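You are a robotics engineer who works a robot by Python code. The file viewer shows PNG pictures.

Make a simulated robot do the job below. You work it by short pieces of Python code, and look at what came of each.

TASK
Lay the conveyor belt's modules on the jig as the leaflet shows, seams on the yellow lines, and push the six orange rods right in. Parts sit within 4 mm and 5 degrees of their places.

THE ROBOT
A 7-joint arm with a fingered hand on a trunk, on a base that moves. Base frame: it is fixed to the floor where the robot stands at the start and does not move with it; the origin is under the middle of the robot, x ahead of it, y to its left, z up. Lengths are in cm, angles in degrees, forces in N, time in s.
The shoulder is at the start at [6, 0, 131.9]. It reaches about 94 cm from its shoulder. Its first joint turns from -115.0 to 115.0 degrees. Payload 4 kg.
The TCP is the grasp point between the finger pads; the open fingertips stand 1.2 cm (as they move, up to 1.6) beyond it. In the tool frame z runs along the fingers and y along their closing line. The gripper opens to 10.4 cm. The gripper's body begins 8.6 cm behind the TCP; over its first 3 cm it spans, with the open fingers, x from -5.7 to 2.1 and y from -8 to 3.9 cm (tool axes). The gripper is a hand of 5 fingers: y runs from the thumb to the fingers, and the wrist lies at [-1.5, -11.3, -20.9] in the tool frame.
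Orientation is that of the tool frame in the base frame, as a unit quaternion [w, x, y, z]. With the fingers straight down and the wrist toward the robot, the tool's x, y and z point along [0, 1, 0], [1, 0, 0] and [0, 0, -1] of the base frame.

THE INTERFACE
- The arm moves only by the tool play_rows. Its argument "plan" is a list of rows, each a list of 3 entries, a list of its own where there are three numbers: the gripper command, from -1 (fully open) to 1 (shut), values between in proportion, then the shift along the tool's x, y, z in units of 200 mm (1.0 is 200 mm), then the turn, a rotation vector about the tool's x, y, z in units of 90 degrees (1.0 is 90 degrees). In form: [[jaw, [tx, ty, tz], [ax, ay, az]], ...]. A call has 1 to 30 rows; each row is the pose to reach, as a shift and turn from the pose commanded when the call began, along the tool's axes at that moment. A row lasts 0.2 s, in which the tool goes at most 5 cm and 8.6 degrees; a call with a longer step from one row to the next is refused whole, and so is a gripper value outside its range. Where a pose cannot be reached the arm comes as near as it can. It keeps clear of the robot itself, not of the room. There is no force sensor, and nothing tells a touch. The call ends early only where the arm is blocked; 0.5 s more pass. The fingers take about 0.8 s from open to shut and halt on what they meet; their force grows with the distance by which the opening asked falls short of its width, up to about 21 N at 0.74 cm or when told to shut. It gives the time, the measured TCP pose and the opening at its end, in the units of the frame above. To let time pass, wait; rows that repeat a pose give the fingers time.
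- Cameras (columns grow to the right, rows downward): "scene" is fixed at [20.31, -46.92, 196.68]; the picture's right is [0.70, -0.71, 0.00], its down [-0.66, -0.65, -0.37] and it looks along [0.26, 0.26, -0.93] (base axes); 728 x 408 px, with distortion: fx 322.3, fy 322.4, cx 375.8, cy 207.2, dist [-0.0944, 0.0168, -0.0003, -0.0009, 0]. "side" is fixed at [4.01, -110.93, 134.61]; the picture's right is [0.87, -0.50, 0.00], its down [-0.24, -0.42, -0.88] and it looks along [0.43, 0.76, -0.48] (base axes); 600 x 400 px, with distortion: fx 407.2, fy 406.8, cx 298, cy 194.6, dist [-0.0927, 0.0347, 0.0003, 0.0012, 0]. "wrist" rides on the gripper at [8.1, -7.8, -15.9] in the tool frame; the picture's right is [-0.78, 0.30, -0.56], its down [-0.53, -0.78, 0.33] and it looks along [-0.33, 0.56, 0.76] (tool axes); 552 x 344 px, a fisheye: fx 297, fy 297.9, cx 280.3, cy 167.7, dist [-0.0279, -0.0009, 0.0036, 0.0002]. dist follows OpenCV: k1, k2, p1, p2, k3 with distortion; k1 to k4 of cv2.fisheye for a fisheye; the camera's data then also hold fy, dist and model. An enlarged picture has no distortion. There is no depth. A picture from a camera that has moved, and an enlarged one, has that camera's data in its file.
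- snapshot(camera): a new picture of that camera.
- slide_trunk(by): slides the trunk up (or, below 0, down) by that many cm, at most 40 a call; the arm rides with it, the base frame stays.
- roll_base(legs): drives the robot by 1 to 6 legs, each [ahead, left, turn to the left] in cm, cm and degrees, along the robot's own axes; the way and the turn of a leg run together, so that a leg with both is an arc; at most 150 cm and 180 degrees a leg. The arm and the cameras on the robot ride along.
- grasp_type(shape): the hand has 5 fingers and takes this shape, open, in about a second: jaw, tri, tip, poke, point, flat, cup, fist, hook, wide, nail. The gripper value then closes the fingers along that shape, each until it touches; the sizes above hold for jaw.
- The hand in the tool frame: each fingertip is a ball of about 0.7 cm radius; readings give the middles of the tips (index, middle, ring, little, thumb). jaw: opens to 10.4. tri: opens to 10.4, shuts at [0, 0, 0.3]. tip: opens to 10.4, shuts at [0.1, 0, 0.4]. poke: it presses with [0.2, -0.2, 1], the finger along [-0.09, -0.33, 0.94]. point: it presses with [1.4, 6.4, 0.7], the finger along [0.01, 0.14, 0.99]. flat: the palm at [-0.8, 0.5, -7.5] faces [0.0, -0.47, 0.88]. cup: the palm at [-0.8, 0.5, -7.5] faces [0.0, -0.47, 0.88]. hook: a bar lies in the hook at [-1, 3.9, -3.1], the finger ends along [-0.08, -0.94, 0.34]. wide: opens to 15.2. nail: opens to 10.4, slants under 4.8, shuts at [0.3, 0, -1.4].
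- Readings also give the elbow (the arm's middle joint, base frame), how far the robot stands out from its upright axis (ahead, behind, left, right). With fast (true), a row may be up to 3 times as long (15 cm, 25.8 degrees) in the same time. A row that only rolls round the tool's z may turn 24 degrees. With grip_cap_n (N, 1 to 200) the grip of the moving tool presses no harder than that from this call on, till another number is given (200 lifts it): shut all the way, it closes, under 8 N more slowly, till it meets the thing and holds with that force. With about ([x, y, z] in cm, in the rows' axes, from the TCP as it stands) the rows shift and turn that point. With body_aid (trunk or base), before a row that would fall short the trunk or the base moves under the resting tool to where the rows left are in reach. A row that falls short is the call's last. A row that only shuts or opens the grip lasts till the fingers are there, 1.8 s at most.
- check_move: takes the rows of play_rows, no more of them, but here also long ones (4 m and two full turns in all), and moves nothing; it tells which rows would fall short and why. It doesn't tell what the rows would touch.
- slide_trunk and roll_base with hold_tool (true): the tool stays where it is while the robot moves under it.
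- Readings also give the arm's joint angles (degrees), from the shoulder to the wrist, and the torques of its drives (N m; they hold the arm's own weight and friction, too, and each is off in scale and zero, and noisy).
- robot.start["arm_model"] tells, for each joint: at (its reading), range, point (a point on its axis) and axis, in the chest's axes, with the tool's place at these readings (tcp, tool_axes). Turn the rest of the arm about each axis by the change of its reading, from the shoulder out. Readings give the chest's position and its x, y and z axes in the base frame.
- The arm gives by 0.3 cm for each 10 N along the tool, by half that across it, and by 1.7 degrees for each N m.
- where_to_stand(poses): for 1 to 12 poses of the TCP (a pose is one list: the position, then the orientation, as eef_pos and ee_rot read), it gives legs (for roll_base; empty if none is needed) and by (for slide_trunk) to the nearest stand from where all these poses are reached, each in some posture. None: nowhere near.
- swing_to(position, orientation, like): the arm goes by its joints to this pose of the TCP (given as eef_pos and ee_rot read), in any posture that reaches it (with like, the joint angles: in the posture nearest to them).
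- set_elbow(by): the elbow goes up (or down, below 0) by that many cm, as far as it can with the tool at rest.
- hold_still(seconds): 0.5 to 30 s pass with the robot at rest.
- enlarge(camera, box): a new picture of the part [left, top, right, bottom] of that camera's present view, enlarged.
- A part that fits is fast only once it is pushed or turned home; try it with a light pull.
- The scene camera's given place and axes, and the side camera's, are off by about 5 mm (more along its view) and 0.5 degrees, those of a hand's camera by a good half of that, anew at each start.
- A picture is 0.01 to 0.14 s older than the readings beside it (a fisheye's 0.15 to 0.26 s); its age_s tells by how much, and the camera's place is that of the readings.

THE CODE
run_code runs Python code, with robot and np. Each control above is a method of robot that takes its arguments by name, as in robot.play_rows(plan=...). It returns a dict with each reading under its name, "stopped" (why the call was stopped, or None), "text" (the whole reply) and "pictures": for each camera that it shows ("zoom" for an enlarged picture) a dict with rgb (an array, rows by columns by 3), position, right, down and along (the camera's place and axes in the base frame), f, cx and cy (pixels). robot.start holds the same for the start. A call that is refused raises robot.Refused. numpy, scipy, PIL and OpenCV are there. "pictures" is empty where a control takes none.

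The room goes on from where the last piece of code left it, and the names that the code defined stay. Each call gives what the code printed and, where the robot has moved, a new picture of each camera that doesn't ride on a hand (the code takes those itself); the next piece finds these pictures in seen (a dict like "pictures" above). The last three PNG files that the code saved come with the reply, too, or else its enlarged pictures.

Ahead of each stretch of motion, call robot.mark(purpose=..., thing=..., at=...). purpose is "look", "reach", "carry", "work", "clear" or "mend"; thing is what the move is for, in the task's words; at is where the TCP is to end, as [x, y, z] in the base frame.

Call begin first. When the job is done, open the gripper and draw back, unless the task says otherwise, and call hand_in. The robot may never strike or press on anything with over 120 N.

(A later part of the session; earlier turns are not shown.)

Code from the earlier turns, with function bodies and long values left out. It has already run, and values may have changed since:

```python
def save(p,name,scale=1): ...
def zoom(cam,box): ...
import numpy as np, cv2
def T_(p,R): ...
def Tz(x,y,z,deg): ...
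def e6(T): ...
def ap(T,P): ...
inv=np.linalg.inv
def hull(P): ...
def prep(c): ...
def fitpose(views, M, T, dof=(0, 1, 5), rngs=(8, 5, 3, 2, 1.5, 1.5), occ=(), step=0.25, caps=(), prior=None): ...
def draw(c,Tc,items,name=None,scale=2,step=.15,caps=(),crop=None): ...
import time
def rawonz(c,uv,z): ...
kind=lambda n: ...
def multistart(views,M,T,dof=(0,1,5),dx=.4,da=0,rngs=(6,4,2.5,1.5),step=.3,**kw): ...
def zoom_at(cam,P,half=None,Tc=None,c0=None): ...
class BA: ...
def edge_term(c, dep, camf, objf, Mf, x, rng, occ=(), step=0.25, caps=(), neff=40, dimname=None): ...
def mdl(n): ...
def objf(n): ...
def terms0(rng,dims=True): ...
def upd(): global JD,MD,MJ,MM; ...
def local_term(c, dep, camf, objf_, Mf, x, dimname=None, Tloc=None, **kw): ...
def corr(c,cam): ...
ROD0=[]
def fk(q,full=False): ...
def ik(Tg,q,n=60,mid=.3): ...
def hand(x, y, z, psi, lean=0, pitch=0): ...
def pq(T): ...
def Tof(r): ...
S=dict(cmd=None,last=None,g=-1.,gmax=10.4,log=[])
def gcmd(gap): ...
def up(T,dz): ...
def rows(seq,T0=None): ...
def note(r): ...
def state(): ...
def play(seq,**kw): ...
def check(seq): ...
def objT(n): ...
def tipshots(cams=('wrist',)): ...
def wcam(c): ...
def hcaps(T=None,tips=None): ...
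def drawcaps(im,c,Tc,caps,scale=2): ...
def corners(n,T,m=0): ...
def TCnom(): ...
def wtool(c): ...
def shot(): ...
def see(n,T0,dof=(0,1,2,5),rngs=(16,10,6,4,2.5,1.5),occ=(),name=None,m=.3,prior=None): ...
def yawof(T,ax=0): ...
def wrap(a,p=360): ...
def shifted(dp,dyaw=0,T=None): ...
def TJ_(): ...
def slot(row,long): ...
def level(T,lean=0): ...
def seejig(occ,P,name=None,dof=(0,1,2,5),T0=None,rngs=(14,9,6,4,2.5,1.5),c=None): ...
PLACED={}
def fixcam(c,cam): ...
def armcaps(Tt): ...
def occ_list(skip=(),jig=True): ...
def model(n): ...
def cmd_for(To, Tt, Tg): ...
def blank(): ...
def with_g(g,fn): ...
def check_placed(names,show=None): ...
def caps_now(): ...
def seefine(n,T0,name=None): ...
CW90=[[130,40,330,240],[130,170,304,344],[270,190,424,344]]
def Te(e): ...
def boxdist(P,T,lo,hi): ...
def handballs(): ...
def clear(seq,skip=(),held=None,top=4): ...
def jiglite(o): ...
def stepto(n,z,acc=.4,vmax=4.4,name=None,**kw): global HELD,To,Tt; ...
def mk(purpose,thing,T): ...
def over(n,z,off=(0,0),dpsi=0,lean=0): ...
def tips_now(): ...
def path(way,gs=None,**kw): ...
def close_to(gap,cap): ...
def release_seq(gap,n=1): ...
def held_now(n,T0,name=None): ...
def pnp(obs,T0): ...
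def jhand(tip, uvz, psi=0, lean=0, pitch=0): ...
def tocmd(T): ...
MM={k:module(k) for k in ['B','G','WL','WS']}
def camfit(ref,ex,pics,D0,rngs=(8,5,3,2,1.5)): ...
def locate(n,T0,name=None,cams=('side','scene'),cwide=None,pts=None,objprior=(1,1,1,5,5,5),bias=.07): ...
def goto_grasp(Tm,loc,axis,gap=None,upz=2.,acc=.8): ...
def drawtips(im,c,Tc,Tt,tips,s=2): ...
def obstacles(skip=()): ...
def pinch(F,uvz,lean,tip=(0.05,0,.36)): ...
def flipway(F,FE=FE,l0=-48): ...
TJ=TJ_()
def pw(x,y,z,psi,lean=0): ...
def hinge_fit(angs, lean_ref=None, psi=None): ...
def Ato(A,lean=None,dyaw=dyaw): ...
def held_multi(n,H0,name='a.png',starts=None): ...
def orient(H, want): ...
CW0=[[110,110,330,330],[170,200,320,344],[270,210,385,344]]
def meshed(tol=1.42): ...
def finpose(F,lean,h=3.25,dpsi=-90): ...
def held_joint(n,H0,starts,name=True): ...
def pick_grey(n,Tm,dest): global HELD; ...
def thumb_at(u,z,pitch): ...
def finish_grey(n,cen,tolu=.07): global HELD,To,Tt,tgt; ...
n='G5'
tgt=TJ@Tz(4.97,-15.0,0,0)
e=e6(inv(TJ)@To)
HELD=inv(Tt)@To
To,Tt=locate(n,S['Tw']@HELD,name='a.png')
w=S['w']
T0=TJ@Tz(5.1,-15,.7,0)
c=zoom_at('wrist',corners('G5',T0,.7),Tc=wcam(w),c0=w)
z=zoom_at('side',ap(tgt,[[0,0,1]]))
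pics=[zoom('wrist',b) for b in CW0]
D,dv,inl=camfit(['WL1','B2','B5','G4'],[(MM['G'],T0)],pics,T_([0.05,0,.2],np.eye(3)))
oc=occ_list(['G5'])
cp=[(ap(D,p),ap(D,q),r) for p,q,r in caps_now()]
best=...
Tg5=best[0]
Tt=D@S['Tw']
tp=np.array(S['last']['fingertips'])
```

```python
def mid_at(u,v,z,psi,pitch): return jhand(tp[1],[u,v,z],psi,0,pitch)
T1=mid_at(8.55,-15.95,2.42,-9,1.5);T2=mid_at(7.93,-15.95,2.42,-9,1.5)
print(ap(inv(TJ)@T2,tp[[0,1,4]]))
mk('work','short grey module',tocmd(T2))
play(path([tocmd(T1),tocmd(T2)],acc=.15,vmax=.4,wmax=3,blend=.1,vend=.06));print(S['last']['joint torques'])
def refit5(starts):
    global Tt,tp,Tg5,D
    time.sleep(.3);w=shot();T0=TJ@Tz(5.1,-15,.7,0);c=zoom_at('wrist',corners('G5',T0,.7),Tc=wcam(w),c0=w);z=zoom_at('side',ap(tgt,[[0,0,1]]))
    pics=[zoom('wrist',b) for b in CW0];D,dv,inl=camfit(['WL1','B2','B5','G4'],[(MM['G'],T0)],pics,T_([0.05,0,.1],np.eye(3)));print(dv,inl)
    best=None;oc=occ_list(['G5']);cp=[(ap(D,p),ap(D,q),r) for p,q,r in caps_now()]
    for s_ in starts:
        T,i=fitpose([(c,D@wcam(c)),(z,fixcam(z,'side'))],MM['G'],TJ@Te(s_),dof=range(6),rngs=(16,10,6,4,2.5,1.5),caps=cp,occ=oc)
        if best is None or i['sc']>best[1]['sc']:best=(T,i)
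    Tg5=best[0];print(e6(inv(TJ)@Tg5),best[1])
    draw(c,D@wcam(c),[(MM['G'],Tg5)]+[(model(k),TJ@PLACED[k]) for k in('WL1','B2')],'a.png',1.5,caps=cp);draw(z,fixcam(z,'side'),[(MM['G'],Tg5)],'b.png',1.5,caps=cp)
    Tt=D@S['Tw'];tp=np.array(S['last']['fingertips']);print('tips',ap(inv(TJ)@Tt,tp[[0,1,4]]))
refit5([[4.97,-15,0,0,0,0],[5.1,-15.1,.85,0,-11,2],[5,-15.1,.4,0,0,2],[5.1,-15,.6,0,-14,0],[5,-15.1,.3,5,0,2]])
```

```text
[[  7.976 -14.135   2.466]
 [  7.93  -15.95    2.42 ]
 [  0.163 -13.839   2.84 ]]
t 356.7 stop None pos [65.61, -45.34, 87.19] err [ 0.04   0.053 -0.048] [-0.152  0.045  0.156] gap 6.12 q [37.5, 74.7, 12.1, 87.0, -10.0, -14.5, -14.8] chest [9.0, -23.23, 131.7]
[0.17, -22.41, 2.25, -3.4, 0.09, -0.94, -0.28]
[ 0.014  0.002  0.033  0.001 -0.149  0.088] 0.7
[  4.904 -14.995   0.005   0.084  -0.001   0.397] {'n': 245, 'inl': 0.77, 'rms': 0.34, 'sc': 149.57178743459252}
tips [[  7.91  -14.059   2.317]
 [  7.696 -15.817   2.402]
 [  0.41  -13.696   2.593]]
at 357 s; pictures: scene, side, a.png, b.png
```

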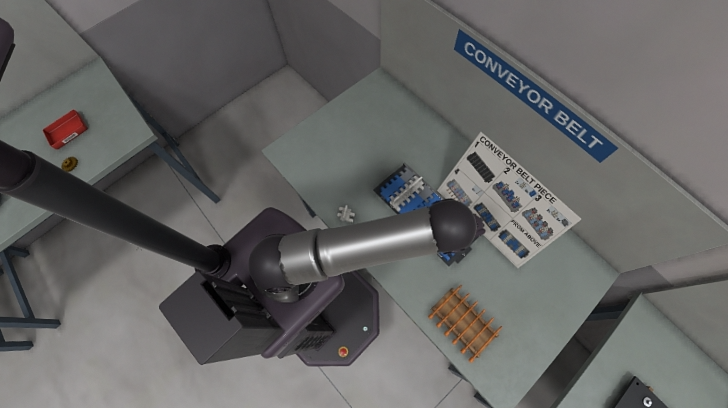

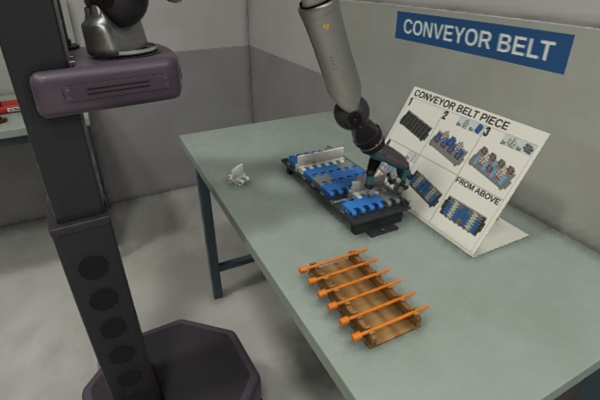

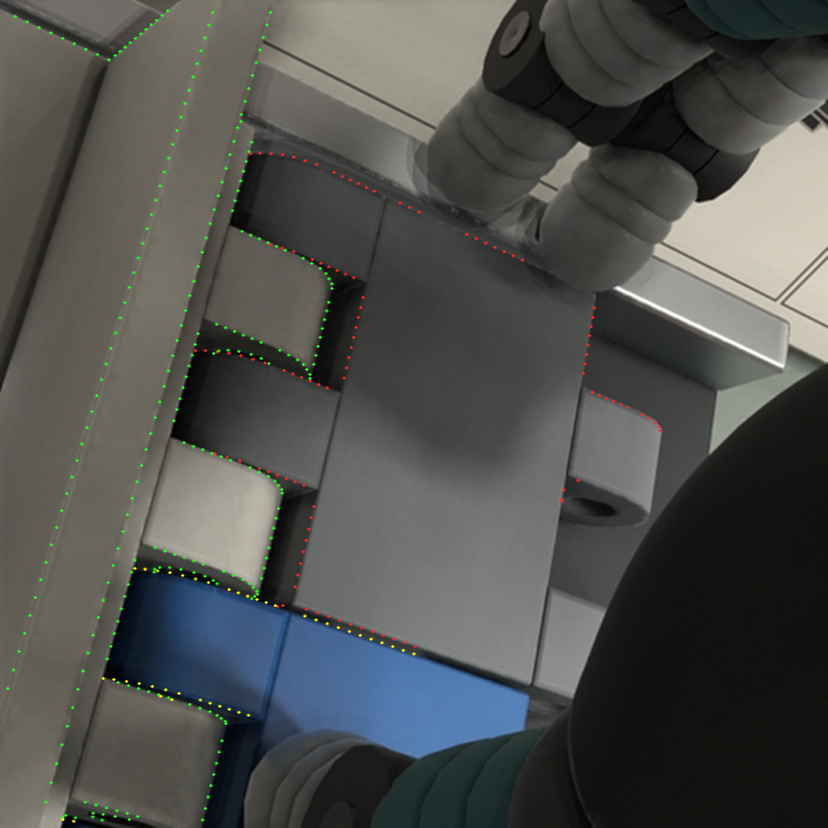

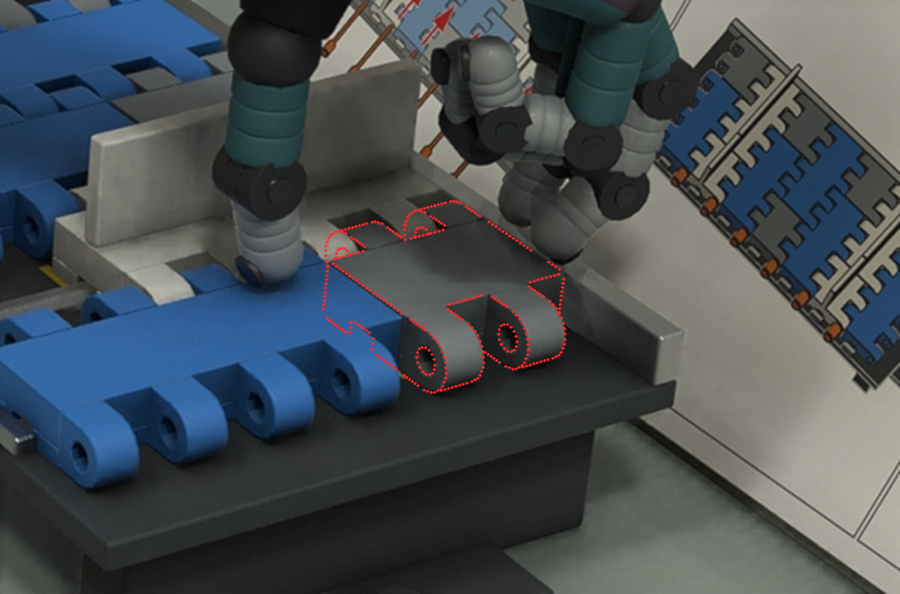

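```python
PLACED['G5']=Tz(4.905,-15.0,0,.3)
Tg=finpose(objT('WS2'),0,2.9);Th=up(Tg,3.8);print(yawof(Th,1))
mk('reach','short white module',Tg)
sq=path([shifted([-1,-.3,4.6]),hand(56,-36,93,-25),hand(44,-13,91,-53),up(Th,1.2),Th],gs=[S['g'],S['g'],gcmd(3.4),gcmd(3.4),gcmd(3.4)],blend=2.5)
clear(sq,top=7);r=check(sq+[(0,Tg)]);assert 'every row is in reach' in r['text']
play(sq);time.sleep(.3);shot();Tm=seefine('WS2',objT('WS2'),'a.png');print(S['last']['fingertips'])
o=check_placed(['G3','G4','G5','B3','B5','WL1','B2'])
```

```text
-57.924562004035295
clearance [('G5', (0.6, 0)), ('fence', (0.8, 0)), ('WL1', (0.8, 0)), ('B2', (0.8, 0)), ('deck', (2.1, 0)), ('WL1fin', (2.1, 3)), ('WS2fin', (3.3, 14))] of 15
16 rows: every row is in reach
fingertips at the last pose, as now bent (base frame): [[44.6, -11.8, 83.0], [43.1, -12.8, 83.1], [39.4, -9.9, 88.9], [38.4, -10.4, 89.6], [39.9, -5.9, 83.1]]
t 360.5 stop None pos [41.78, -9.17, 87.21] err [ 0.04  -0.044  0.057] [-0.22  -0.063  0.083] gap 3.51 q [-15.8, 80.6, 31.1, 113.7, 78.1, -69.7, 7.7] chest [8.98, -22.98, 131.81]
WS2 [41.671 -9.105 79.953 -0.075 -0.047 32.145] {'n': 294, 'inl': 0.83, 'rms': 0.33, 'sc': 188.52016326630184}
[[0.93, 2.43, 0.4], [-0.92, 2.37, 0.42], [-2.54, -0.78, -5.54], [-3.51, -0.76, -6.18], [-0.04, -2.48, 0.29]]
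G3 [-5.004  0.035  0.007  0.278 -0.082  0.035] {'n': 426, 'inl': 0.79, 'rms': 0.32, 'sc': 286.4834612562446}
G4 [ 4.947 -4.974 -0.009  0.475  0.031  0.691] {'n': 250, 'inl': 0.82, 'rms': 0.27, 'sc': 185.12987048444225}
G5 [  4.897 -15.006  -0.004   0.119   0.199   0.397] {'n': 420, 'inl': 0.86, 'rms': 0.3, 'sc': 297.55133597306474}
B3 [ 2.441  0.006 -0.001  0.141  0.069  0.481] {'n': 561, 'inl': 0.84, 'rms': 0.3, 'sc': 408.14955175994453}
B5 [-2.62  -5.017  0.014  0.126 -0.023  0.182] {'n': 712, 'inl': 0.8, 'rms': 0.31, 'sc': 483.71241899456754}
WL1 [  2.464 -10.013   0.002   0.219  -0.038   0.507] {'n': 806, 'inl': 0.83, 'rms': 0.31, 'sc': 577.9660982183374}
B2 [ -2.584 -15.017   0.003   0.054   0.041   0.013] {'n': 890, 'inl': 0.84, 'rms': 0.32, 'sc': 628.744917997089}
at 361 s; pictures: scene, side, a.png
```

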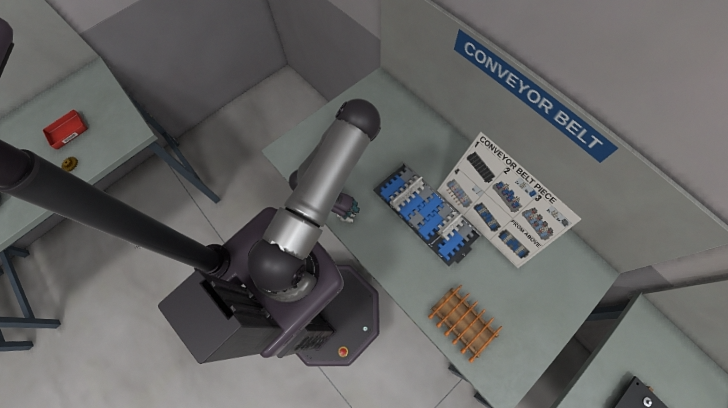

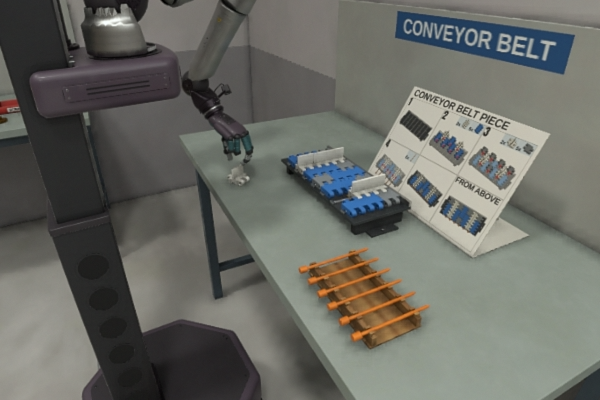

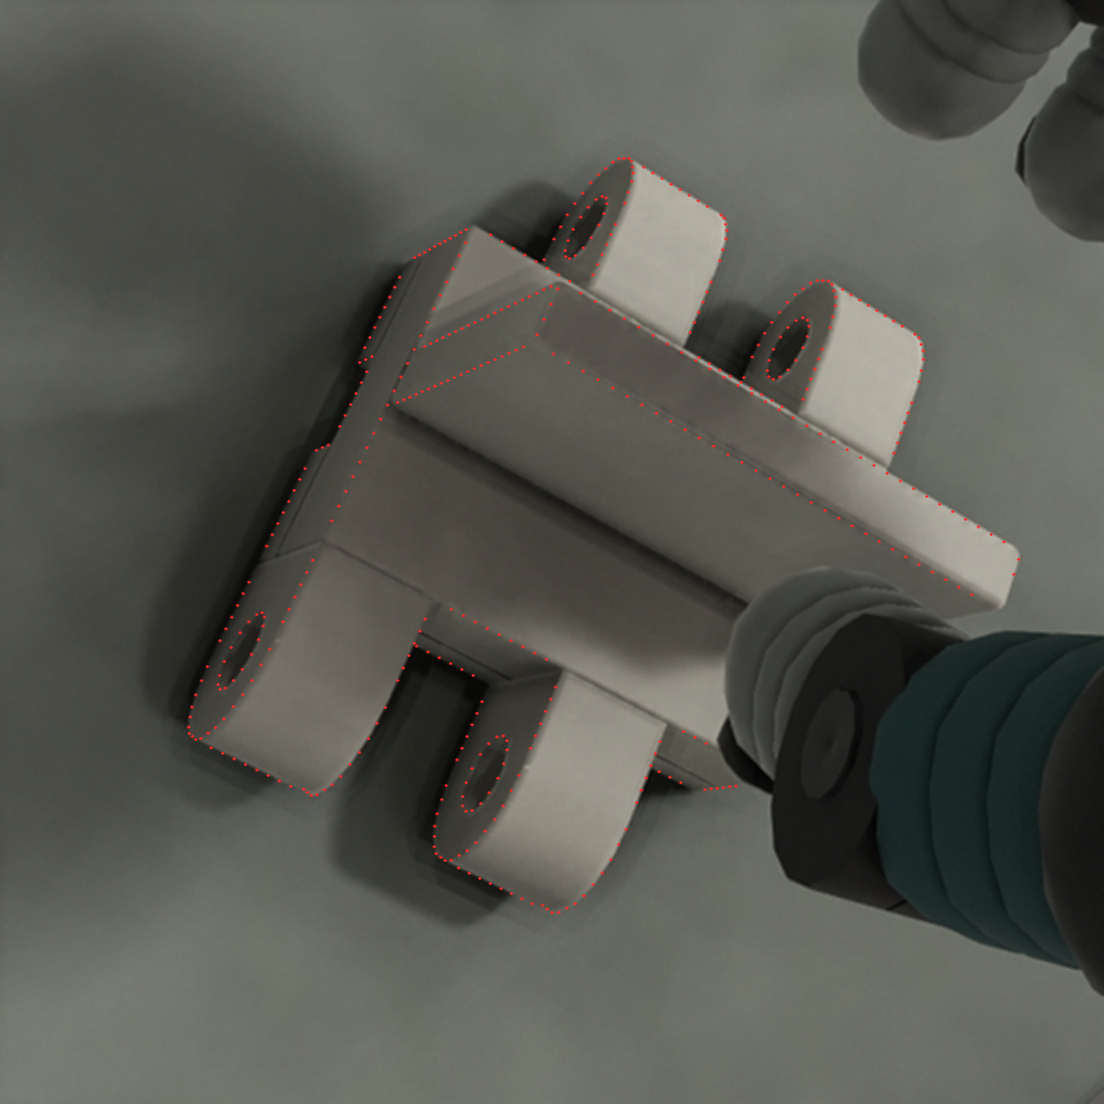

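```python
for n,T in o.items(): PLACED[n]=Tz(T[0,3],T[1,3],0,yawof(T))
goto_grasp(Tm,[0,0,3.25],0);close_to(0,10)
time.sleep(.3);shot();H0=inv(S['Tw'])@Tm;HELD=orient(held_joint('WS2',H0,[(0,y,0,r,0,0) for y in(0,-.35) for r in(-4,2)]),-93)
tgt=TJ@Tz(-5.4,-10.02,0,0);Tend=up(tgt,2.2)@inv(HELD);Tend[:3,3]+=[-.2,.1,0];P=Tend[:3,3];print(e6(Tend),yawof(Tend,1))
mk('carry','short white module',TJ@Tz(-5.1,-10,3.25,0))
sq=path([hand(42,-10,86,-60),hand(46,-28,89,-80),hand(51,P[1]+1,90.6,-92),Tend],vmax=2.2,wmax=4.5,acc=.3,blend=2.5,vend=.2);clear(sq,skip=['WS2'],held=('WS2',HELD),top=7);r=check(sq)
play(sq);time.sleep(.3);shot();HELD=held_joint('WS2',HELD,[(0,0,0,0,0,0),(0,0,0,4,0,0),(0,0,0,-4,0,0)],name=False);To,Tt=locate('WS2',S['Tw']@HELD,name='a.png',cwide=CW90)
```

```text
step [-0.266  0.062 -3.923] -0.015811541204371338
t 362.1 stop None pos [41.66, -9.06, 83.3] err [0.186 0.004 0.071] [-0.22  -0.063  0.099] gap 3.51 q [-17.5, 86.6, 28.6, 109.0, 75.3, -68.4, 9.4] chest [8.98, -22.97, 131.81]
t 364.3 stop None pos [41.66, -9.08, 83.29] err [ 0.186 -0.016  0.061] [-0.22  -0.063  0.099] gap 0.21 q [-17.5, 86.6, 28.6, 109.0, 75.2, -68.4, 9.4] chest [8.98, -22.97, 131.81]
[[0.86, 0.55, 0.4], [-0.78, 0.67, 0.39], [-2.43, -0.65, -6.22], [-3.64, -0.71, -6.82], [0.02, -0.97, 0.23]]
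fixed {'n': 259, 'inl': 0.75, 'rms': 0.4, 'sc': 148.71290442277473} [  -0.026   -0.063    2.957 -178.287   -0.152   -0.469]
wrist {'n': 214, 'inl': 0.76, 'rms': 0.32, 'sc': 127.80609434407623} [   0.08    -0.187    3.145 -178.209    0.27    -0.634]
[ 56.293 -40.5    89.938 178.207   0.25   -4.009] -94.00087290673137
clearance [('table', (0.0, 0)), ('B2', (0.6, 27)), ('B5', (0.6, 27)), ('WL1fin', (0.7, 27)), ('WL1', (0.9, 27)), ('deck', (2.2, 25)), ('G3', (2.7, 18))] of 28
28 rows: every row is in reach
fingertips at the last pose, as now bent (base frame): [[57.3, -41.2, 89.6], [55.6, -41.1, 89.6], [54.0, -39.5, 96.2], [52.9, -39.4, 96.8], [56.5, -39.5, 89.6]]
t 370.4 stop None pos [56.5, -40.62, 89.99] err [ 0.207 -0.12   0.052] [-0.037  0.379  0.101] gap 0.17 q [21.1, 69.9, 16.1, 97.2, 91.8, -52.9, -21.2] chest [8.94, -23.14, 131.46]
fixed {'n': 235, 'inl': 0.83, 'rms': 0.37, 'sc': 157.99568684339113} [   0.089   -0.067    3.173 -177.108   -0.507    1.436]
wrist {'n': 212, 'inl': 0.82, 'rms': 0.34, 'sc': 136.567669184858} [   0.11    -0.232    3.155 -176.943   -0.375    1.265]
 wrist [ -5.332 -10.038   2.243   1.13    1.042  -1.831] 0.83 cam [-0.078 -0.132 -0.002 -0.101 -0.101  0.03 ] 0.75 
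 fixed [ -5.261 -10.039   2.29    1.11    1.16   -1.988] 271 0.82 [('held', 240, 0.83), ('side', 244, 0.79), ('scene', 28, 0.89)]
  WS2 in jig [ -5.292 -10.039   2.273   1.135   1.056  -1.847] | in tool [   0.121   -0.209    3.179 -176.94    -0.505    1.293] | tool-cmd [ 0.284 -0.138  0.109] tips [[0.84, 0.66, 0.39], [-0.78, 0.67, 0.39], [-2.46, -0.43, -6.49], [-3.77, -0.49, -6.98], [0.1, -1.02, 0.26]]
at 370 s; pictures: scene, side, b.png, a.png
```

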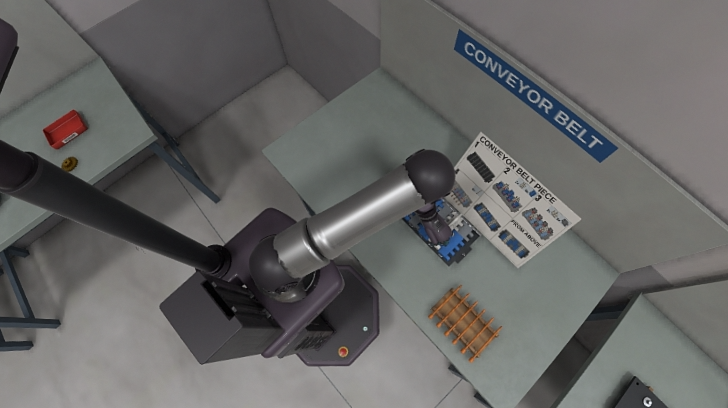

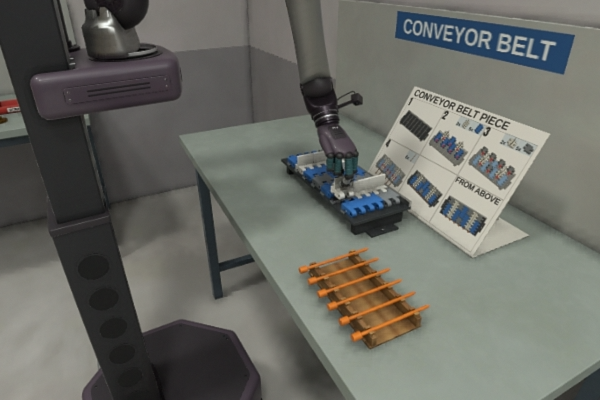

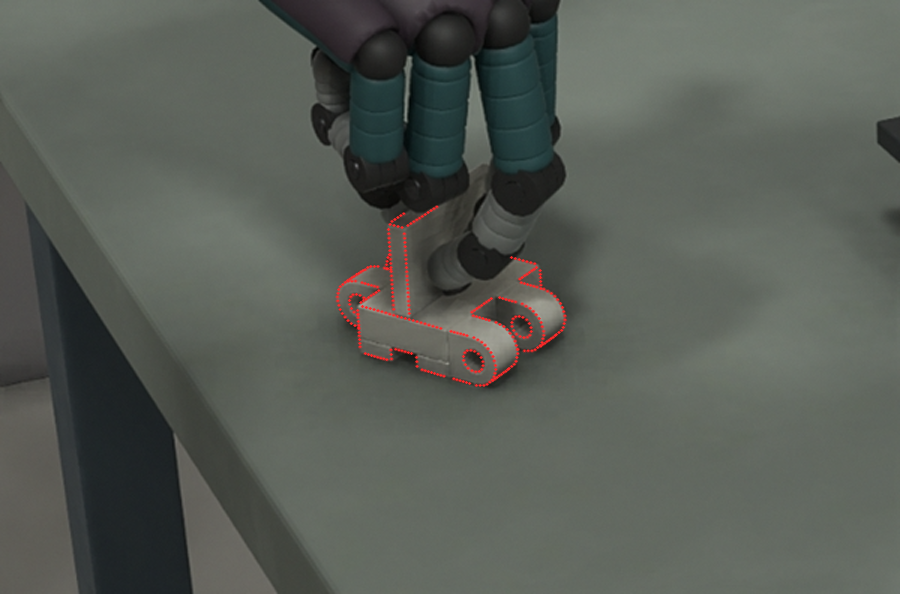

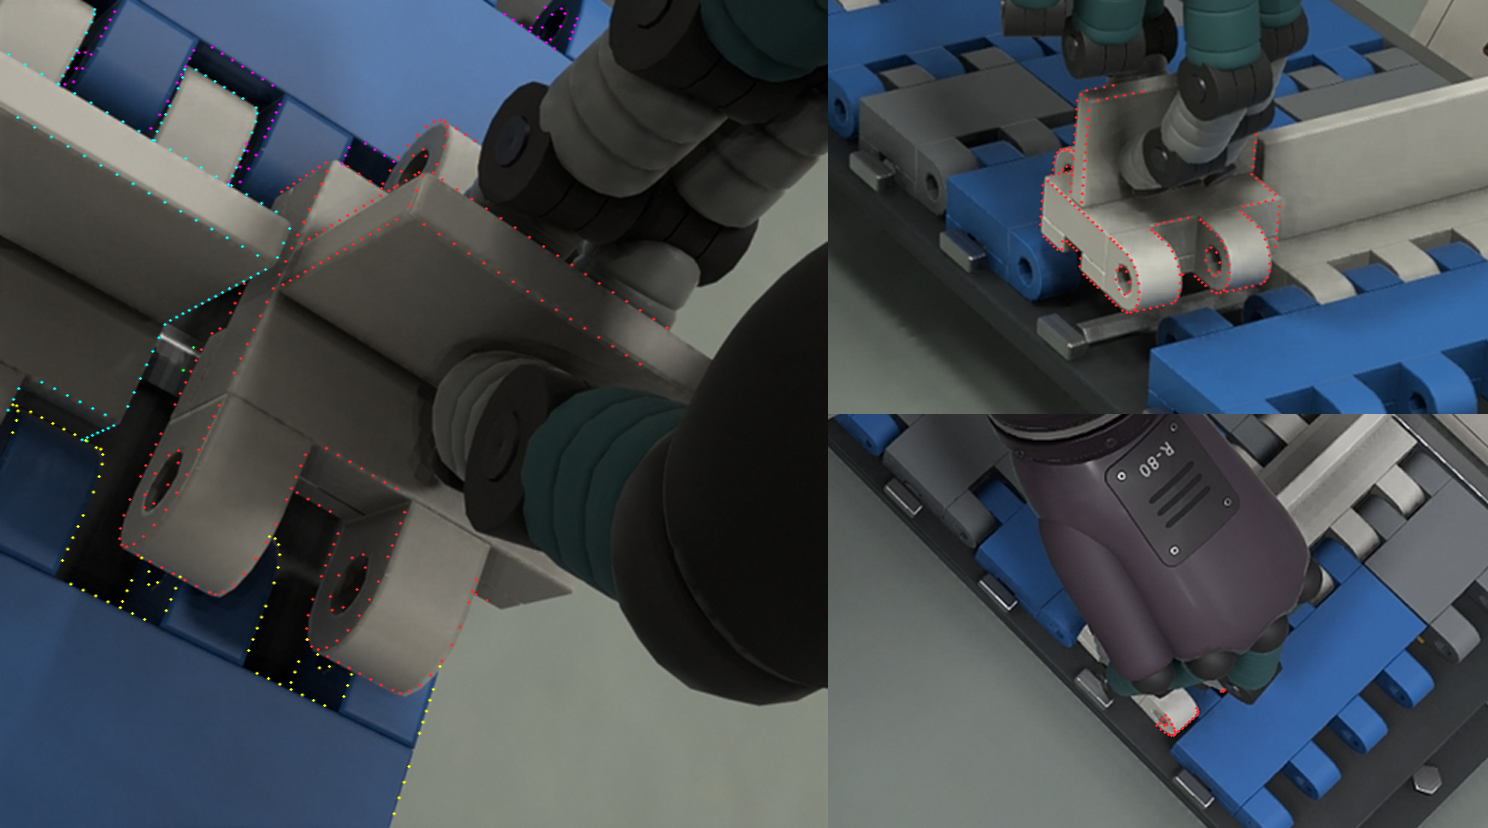

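```python
tgt=TJ@Tz(-5.10,-10.02,0,0)
stepto('WS2',1.72,acc=.2,vmax=.6,name='a.png',cwide=CW90)
e=e6(inv(TJ)@To);assert abs(e[0]+5.1)<.2 and abs(e[1]+10)<.25 and abs(e[5])<2.5
HELD=inv(Tt)@To
play(path([cmd_for(To,Tt,up(tgt,1.65)),cmd_for(To,Tt,up(tgt,.9))],acc=.15,vmax=.4,wmax=1.5,blend=.1))
time.sleep(.3);shot();To,Tt=locate('WS2',S['Tw']@HELD,name='a.png',cwide=CW90)
if meshed(1.2):
    HELD=inv(Tt)@To;tgt=TJ@Tz(-5.02,-10.02,0,0)
    play(path([cmd_for(To,Tt,up(tgt,.6)),cmd_for(To,Tt,up(tgt,-.02))],acc=.15,vmax=.4,wmax=1.5,blend=.1))
    time.sleep(.3);shot();To,Tt=locate('WS2',S['Tw']@HELD,name='a.png',cwide=CW90)
```

```text
t 372.1 stop None pos [56.69, -40.51, 89.42] err [ 0.252 -0.082  0.035] [ 0.001  0.148 -0.237] gap 0.12 q [19.7, 70.8, 15.1, 97.5, 88.9, -52.7, -18.1] chest [8.94, -23.14, 131.46]
 wrist [ -5.042 -10.033   1.699  -0.572  -0.209  -0.18 ] 0.78 cam [ 0.044 -0.02   0.098 -0.112 -0.05  -0.021] 0.75 
 fixed [-5.018 -9.99   1.716 -0.525 -0.113 -0.205] 265 0.81 [('held', 223, 0.8), ('side', 240, 0.8), ('scene', 24, 0.88)]
  WS2 in jig [ -5.028 -10.011   1.713  -0.57   -0.189  -0.19 ] | in tool [   0.092   -0.21     3.208 -177.44    -0.428    1.138] | tool-cmd [ 0.374 -0.129  0.13 ] tips [[0.84, 0.66, 0.39], [-0.78, 0.67, 0.39], [-2.46, -0.43, -6.49], [-3.77, -0.49, -6.98], [0.1, -1.02, 0.26]]
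t 373.4 stop None pos [56.44, -40.5, 88.71] err [ 0.062 -0.036  0.139] [0.111 0.109 0.146] gap 0.12 q [20.0, 71.7, 14.8, 97.2, 88.0, -51.7, -18.0] chest [8.94, -23.14, 131.46]
 wrist [-5.162 -9.964  1.065  0.216 -0.171  0.294] 0.75 cam [ 0.046 -0.14   0.203 -0.123 -0.047 -0.087] 0.79 
 fixed [-5.137 -9.983  0.971  0.196  0.102  0.238] 241 0.82 [('held', 210, 0.81), ('side', 216, 0.86), ('scene', 25, 0.84)]
  WS2 in jig [-5.15  -9.98   1.02   0.214 -0.061  0.302] | in tool [   0.091   -0.176    3.276 -177.417   -0.455    1.145] | tool-cmd [ 0.32  -0.063  0.317] tips [[0.84, 0.66, 0.39], [-0.78, 0.67, 0.39], [-2.46, -0.43, -6.49], [-3.77, -0.49, -6.98], [0.1, -1.02, 0.26]]
meshed True
t 374.7 stop None pos [56.65, -40.55, 87.78] err [ 0.138 -0.05   0.249] [ 0.326  0.137 -0.127] gap 0.12 q [19.7, 73.4, 14.6, 95.6, 88.1, -51.8, -17.7] chest [8.93, -23.14, 131.47]
 wrist [-5.053 -9.989 -0.032  0.869  0.495 -0.492] 0.87 cam [ 0.043 -0.109  0.05  -0.117  0.053 -0.121] 0.77 
 fixed [-4.992 -9.977  0.003  0.562  0.439 -0.169] 201 0.7 [('held', 103, 0.88), ('side', 177, 0.69), ('scene', 24, 0.83)]
  WS2 in jig [-5.015 -9.989 -0.01   0.471  0.278 -0.34 ] | in tool [   0.079   -0.217    3.253 -177.133   -0.71     1.243] | tool-cmd [ 0.335 -0.084  0.306] tips [[0.84, 0.66, 0.39], [-0.78, 0.67, 0.39], [-2.46, -0.43, -6.49], [-3.77, -0.49, -6.98], [0.1, -1.02, 0.26]]
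at 375 s; pictures: scene, side, a.png
```

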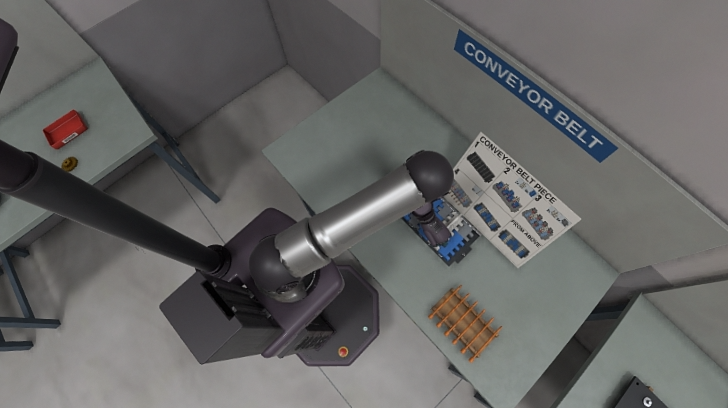

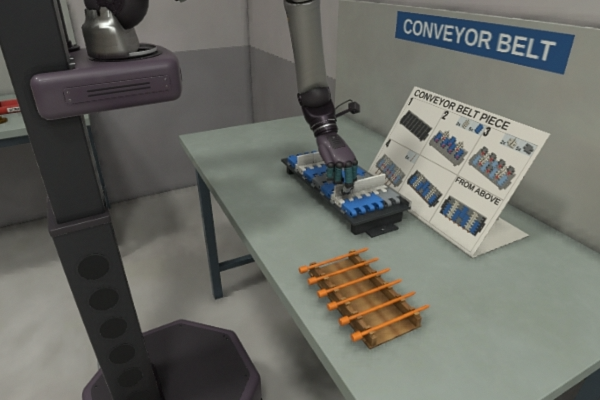

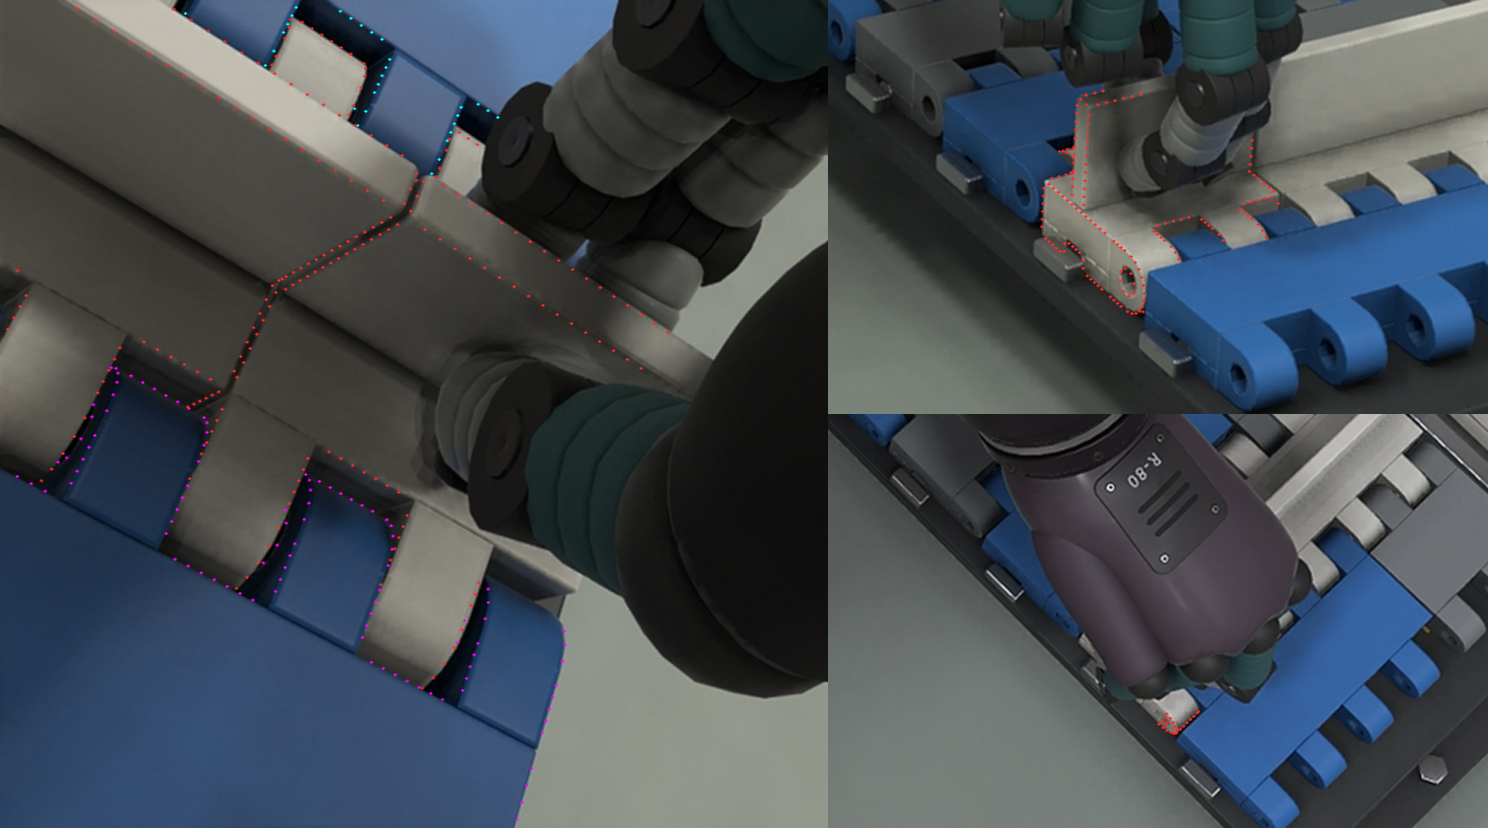

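```python
mk('clear','short white module',up(S['cmd'],5))
play([(gcmd(2.4),S['cmd'].copy())]);PLACED['WS2']=Tz(-5.02,-10.0,0,0)
time.sleep(.2);shot();print(S['last']['fingertips'])
zr1=zoom_at('side',np.array([[34,-77,82],[52,-77,83],[35,-56,83],[52,-57,83]]));save(zr1,'a.png',2)
zr2=zoom_at('scene',np.array([[34,-77,82],[52,-77,83],[35,-56,83],[52,-57,83]]));save(zr2,'b.png',2)
zr3=zoom_at('side',np.array([[34,-76,82],[42,-76,83]]));save(zr3,'c.png',2)
```

```text
t 376.3 stop None pos [56.65, -40.51, 87.66] err [ 0.138 -0.01   0.129] [ 0.326  0.137 -0.127] gap 2.31 q [19.7, 73.5, 14.6, 95.6, 88.0, -51.7, -17.7] chest [8.94, -23.14, 131.46]
[[0.86, 2.03, 0.48], [-0.81, 1.9, 0.41], [-2.5, -0.68, -5.68], [-3.62, -0.75, -6.22], [-0.03, -2.02, 0.35]]
at 376 s; pictures: scene, side, a.png, b.png, c.png
```

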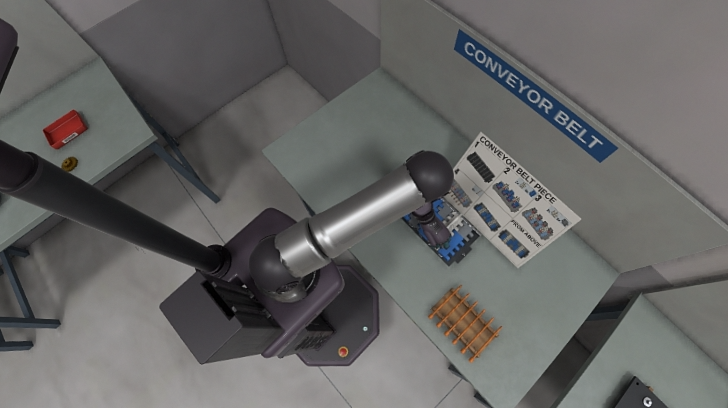

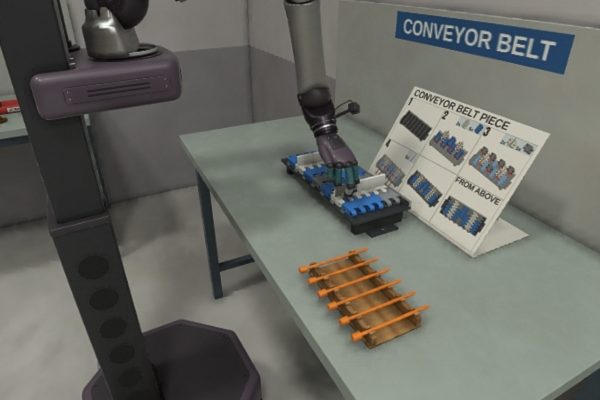

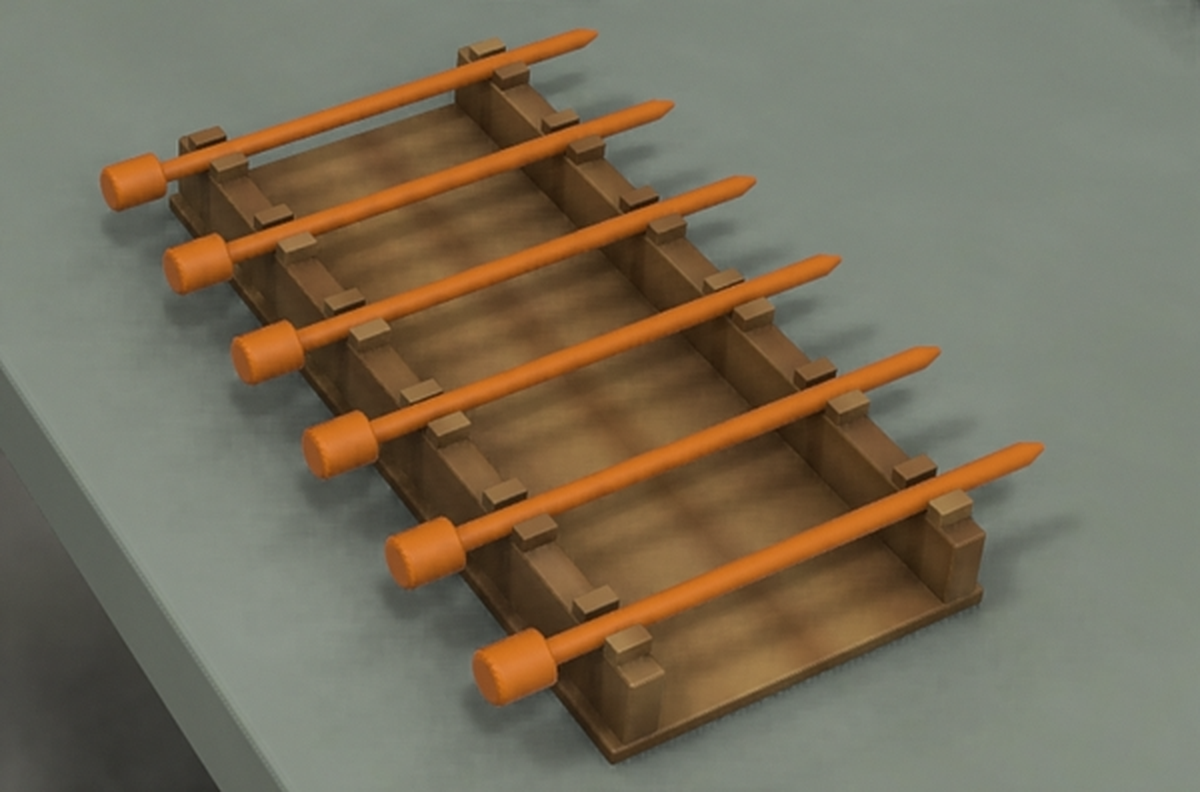

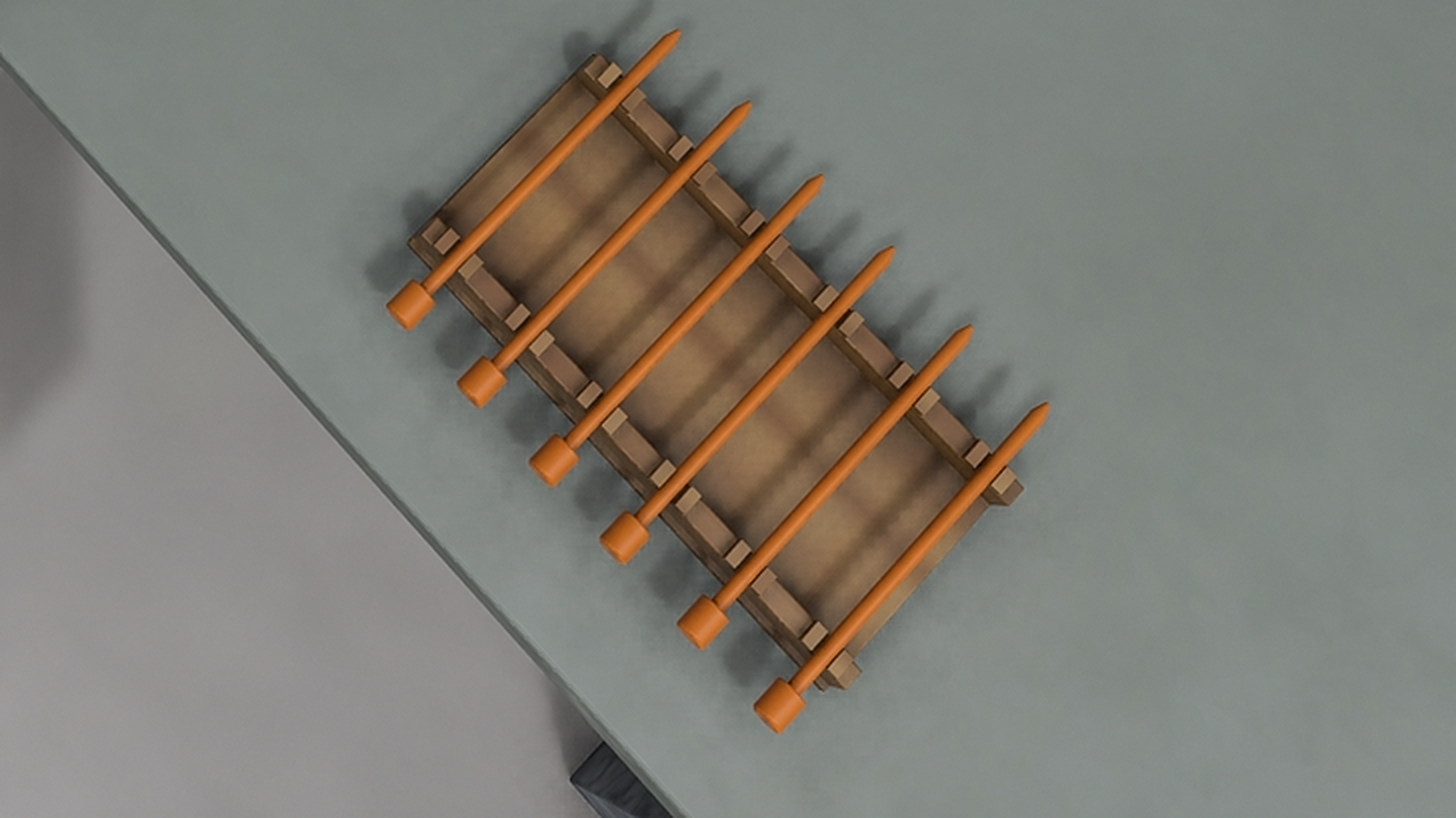

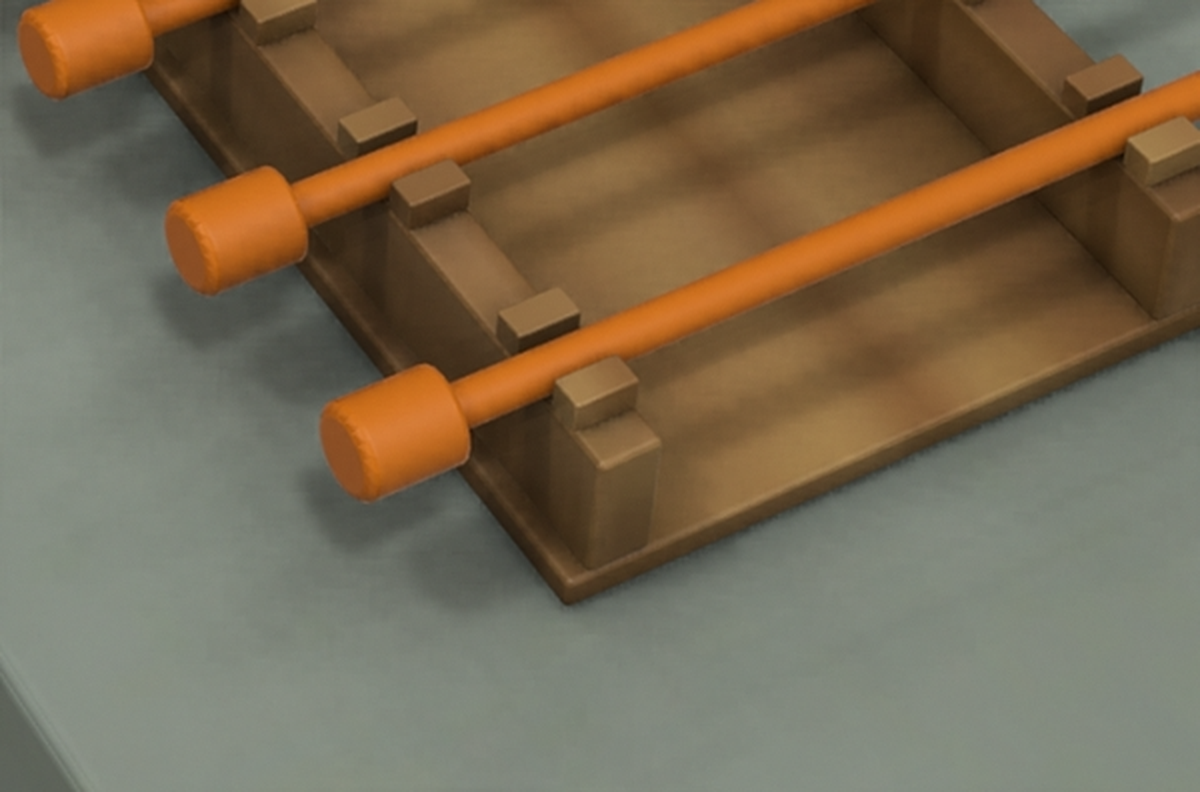

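```python
def rodm(d,solid=True):
    hl,hr,r,L,cl,tr=d;E=[];an=np.linspace(0,2*np.pi,17);k=1/np.cos(np.pi/16)**.5
    ring=lambda x,rr,an=an:[[x,rr*np.cos(a),rr*np.sin(a)] for a in an]
    for x,rr in((0.02,hr-.02),(hl-.02,hr-.02)):
        c=ring(x,rr*k);E+=list(zip(c[:-1],c[1:]))
    c=ring(L,tr,an[::4]);E+=list(zip(c[:-1],c[1:]))
    S_=[([.1,0,0],[hl-.1,0,0],hr,hr,None),([hl,0,0],[(L-cl+hl)/2,0,0],r,r,None),([(L-cl+hl)/2,0,0],[L-cl,0,0],r,r,None),([L-cl,0,0],[L,0,0],r,tr,None)]
    C=[hull(ring(.05,hr-.05)+ring(hl-.05,hr-.05)),hull(ring(hl,r-.02)+ring(L-cl,r-.02)+ring(L-.05,max(tr-.04,.01)))] if solid else []
    return dict(E=np.array(E,float),S=S_,C=C)
def rodT(x): return Te([x[0],x[1],x[2],0,x[3],x[4]])
br=BA();br.add('d',[1.4,.68,.3,16.15,.6,.1],[.2,.1,.05,.3,.3,.05])
for k,(h,t) in enumerate(ROD0):
    v=t-h;br.add('r%d'%k,[h[0],h[1],82.87,0,np.degrees(np.arctan2(v[1],v[0]))],[.3,.3,.2,.5,1])
pv=[(zr1,'side'),(zr2,'scene'),(zr3,'side'),(zoom_at('side',np.array([[45,-72,82],[52,-72,83]])),'side'),(zoom_at('side',np.array([[35,-60,82],[52,-60,83]])),'side')]
for rng in(6,4,3,2,1.5,1.5):
    tt=[edge_term(c,['r%d'%k,'d'],lambda x,T=fixcam(c,cam):T,lambda x,k=k:rodT(x['r%d'%k]),lambda x,s:rodm(x['d'],s),br.x,rng,(),.2,neff=80,dimname='d') for c,cam in pv for k in range(6)]
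    tt=[t for t in tt if len(t[1](br.x))>5];br.solve(tt,2)
print(br.x['d'],br.sd['d'])
for k in range(6): print(br.x['r%d'%k])
MR=rodm(br.x['d']);RT=[rodT(br.x['r%d'%k]) for k in range(6)]
draw(zr1,fixcam(zr1,'side'),[(MR,T) for T in RT],'a.png',2);draw(zr2,fixcam(zr2,'scene'),[(MR,T) for T in RT],'b.png',2)
# rails, by the posts' corners in the scene picture
for uv in[(807,622),(826,628),(968,448),(987,452)]:
    d=np.array([(uv[0]/2-zr2['cx'])/zr2['f'],(uv[1]/2-zr2['cy'])/zr2['f'],1]);Tc=fixcam(zr2,'scene');d=Tc[:3,:3]@d;p=Tc[:3,3]+d*(82.95-Tc[2,3])/d[2];print(ap(inv(RT[5]),p))
```

```text
[ 1.508  0.632  0.29  16.262  0.573  0.112] [0.004 0.001 0.    0.007 0.014 0.005]
[ 35.303 -56.818  82.881   0.053  -3.326]
[ 35.078 -60.614  82.879   0.036  -3.333]
[ 34.86  -64.408  82.881   0.02   -3.352]
[ 34.641 -68.059  82.879   0.001  -3.362]
[ 34.411 -71.998  82.886   0.055  -3.35 ]
[ 34.184 -75.798  82.885   0.036  -3.331]
[3.642 1.14  0.068]
[4.012 0.527 0.068]
[12.777  1.015  0.073]
[13.203  0.435  0.074]
at 376 s; pictures: a.png, b.png
```

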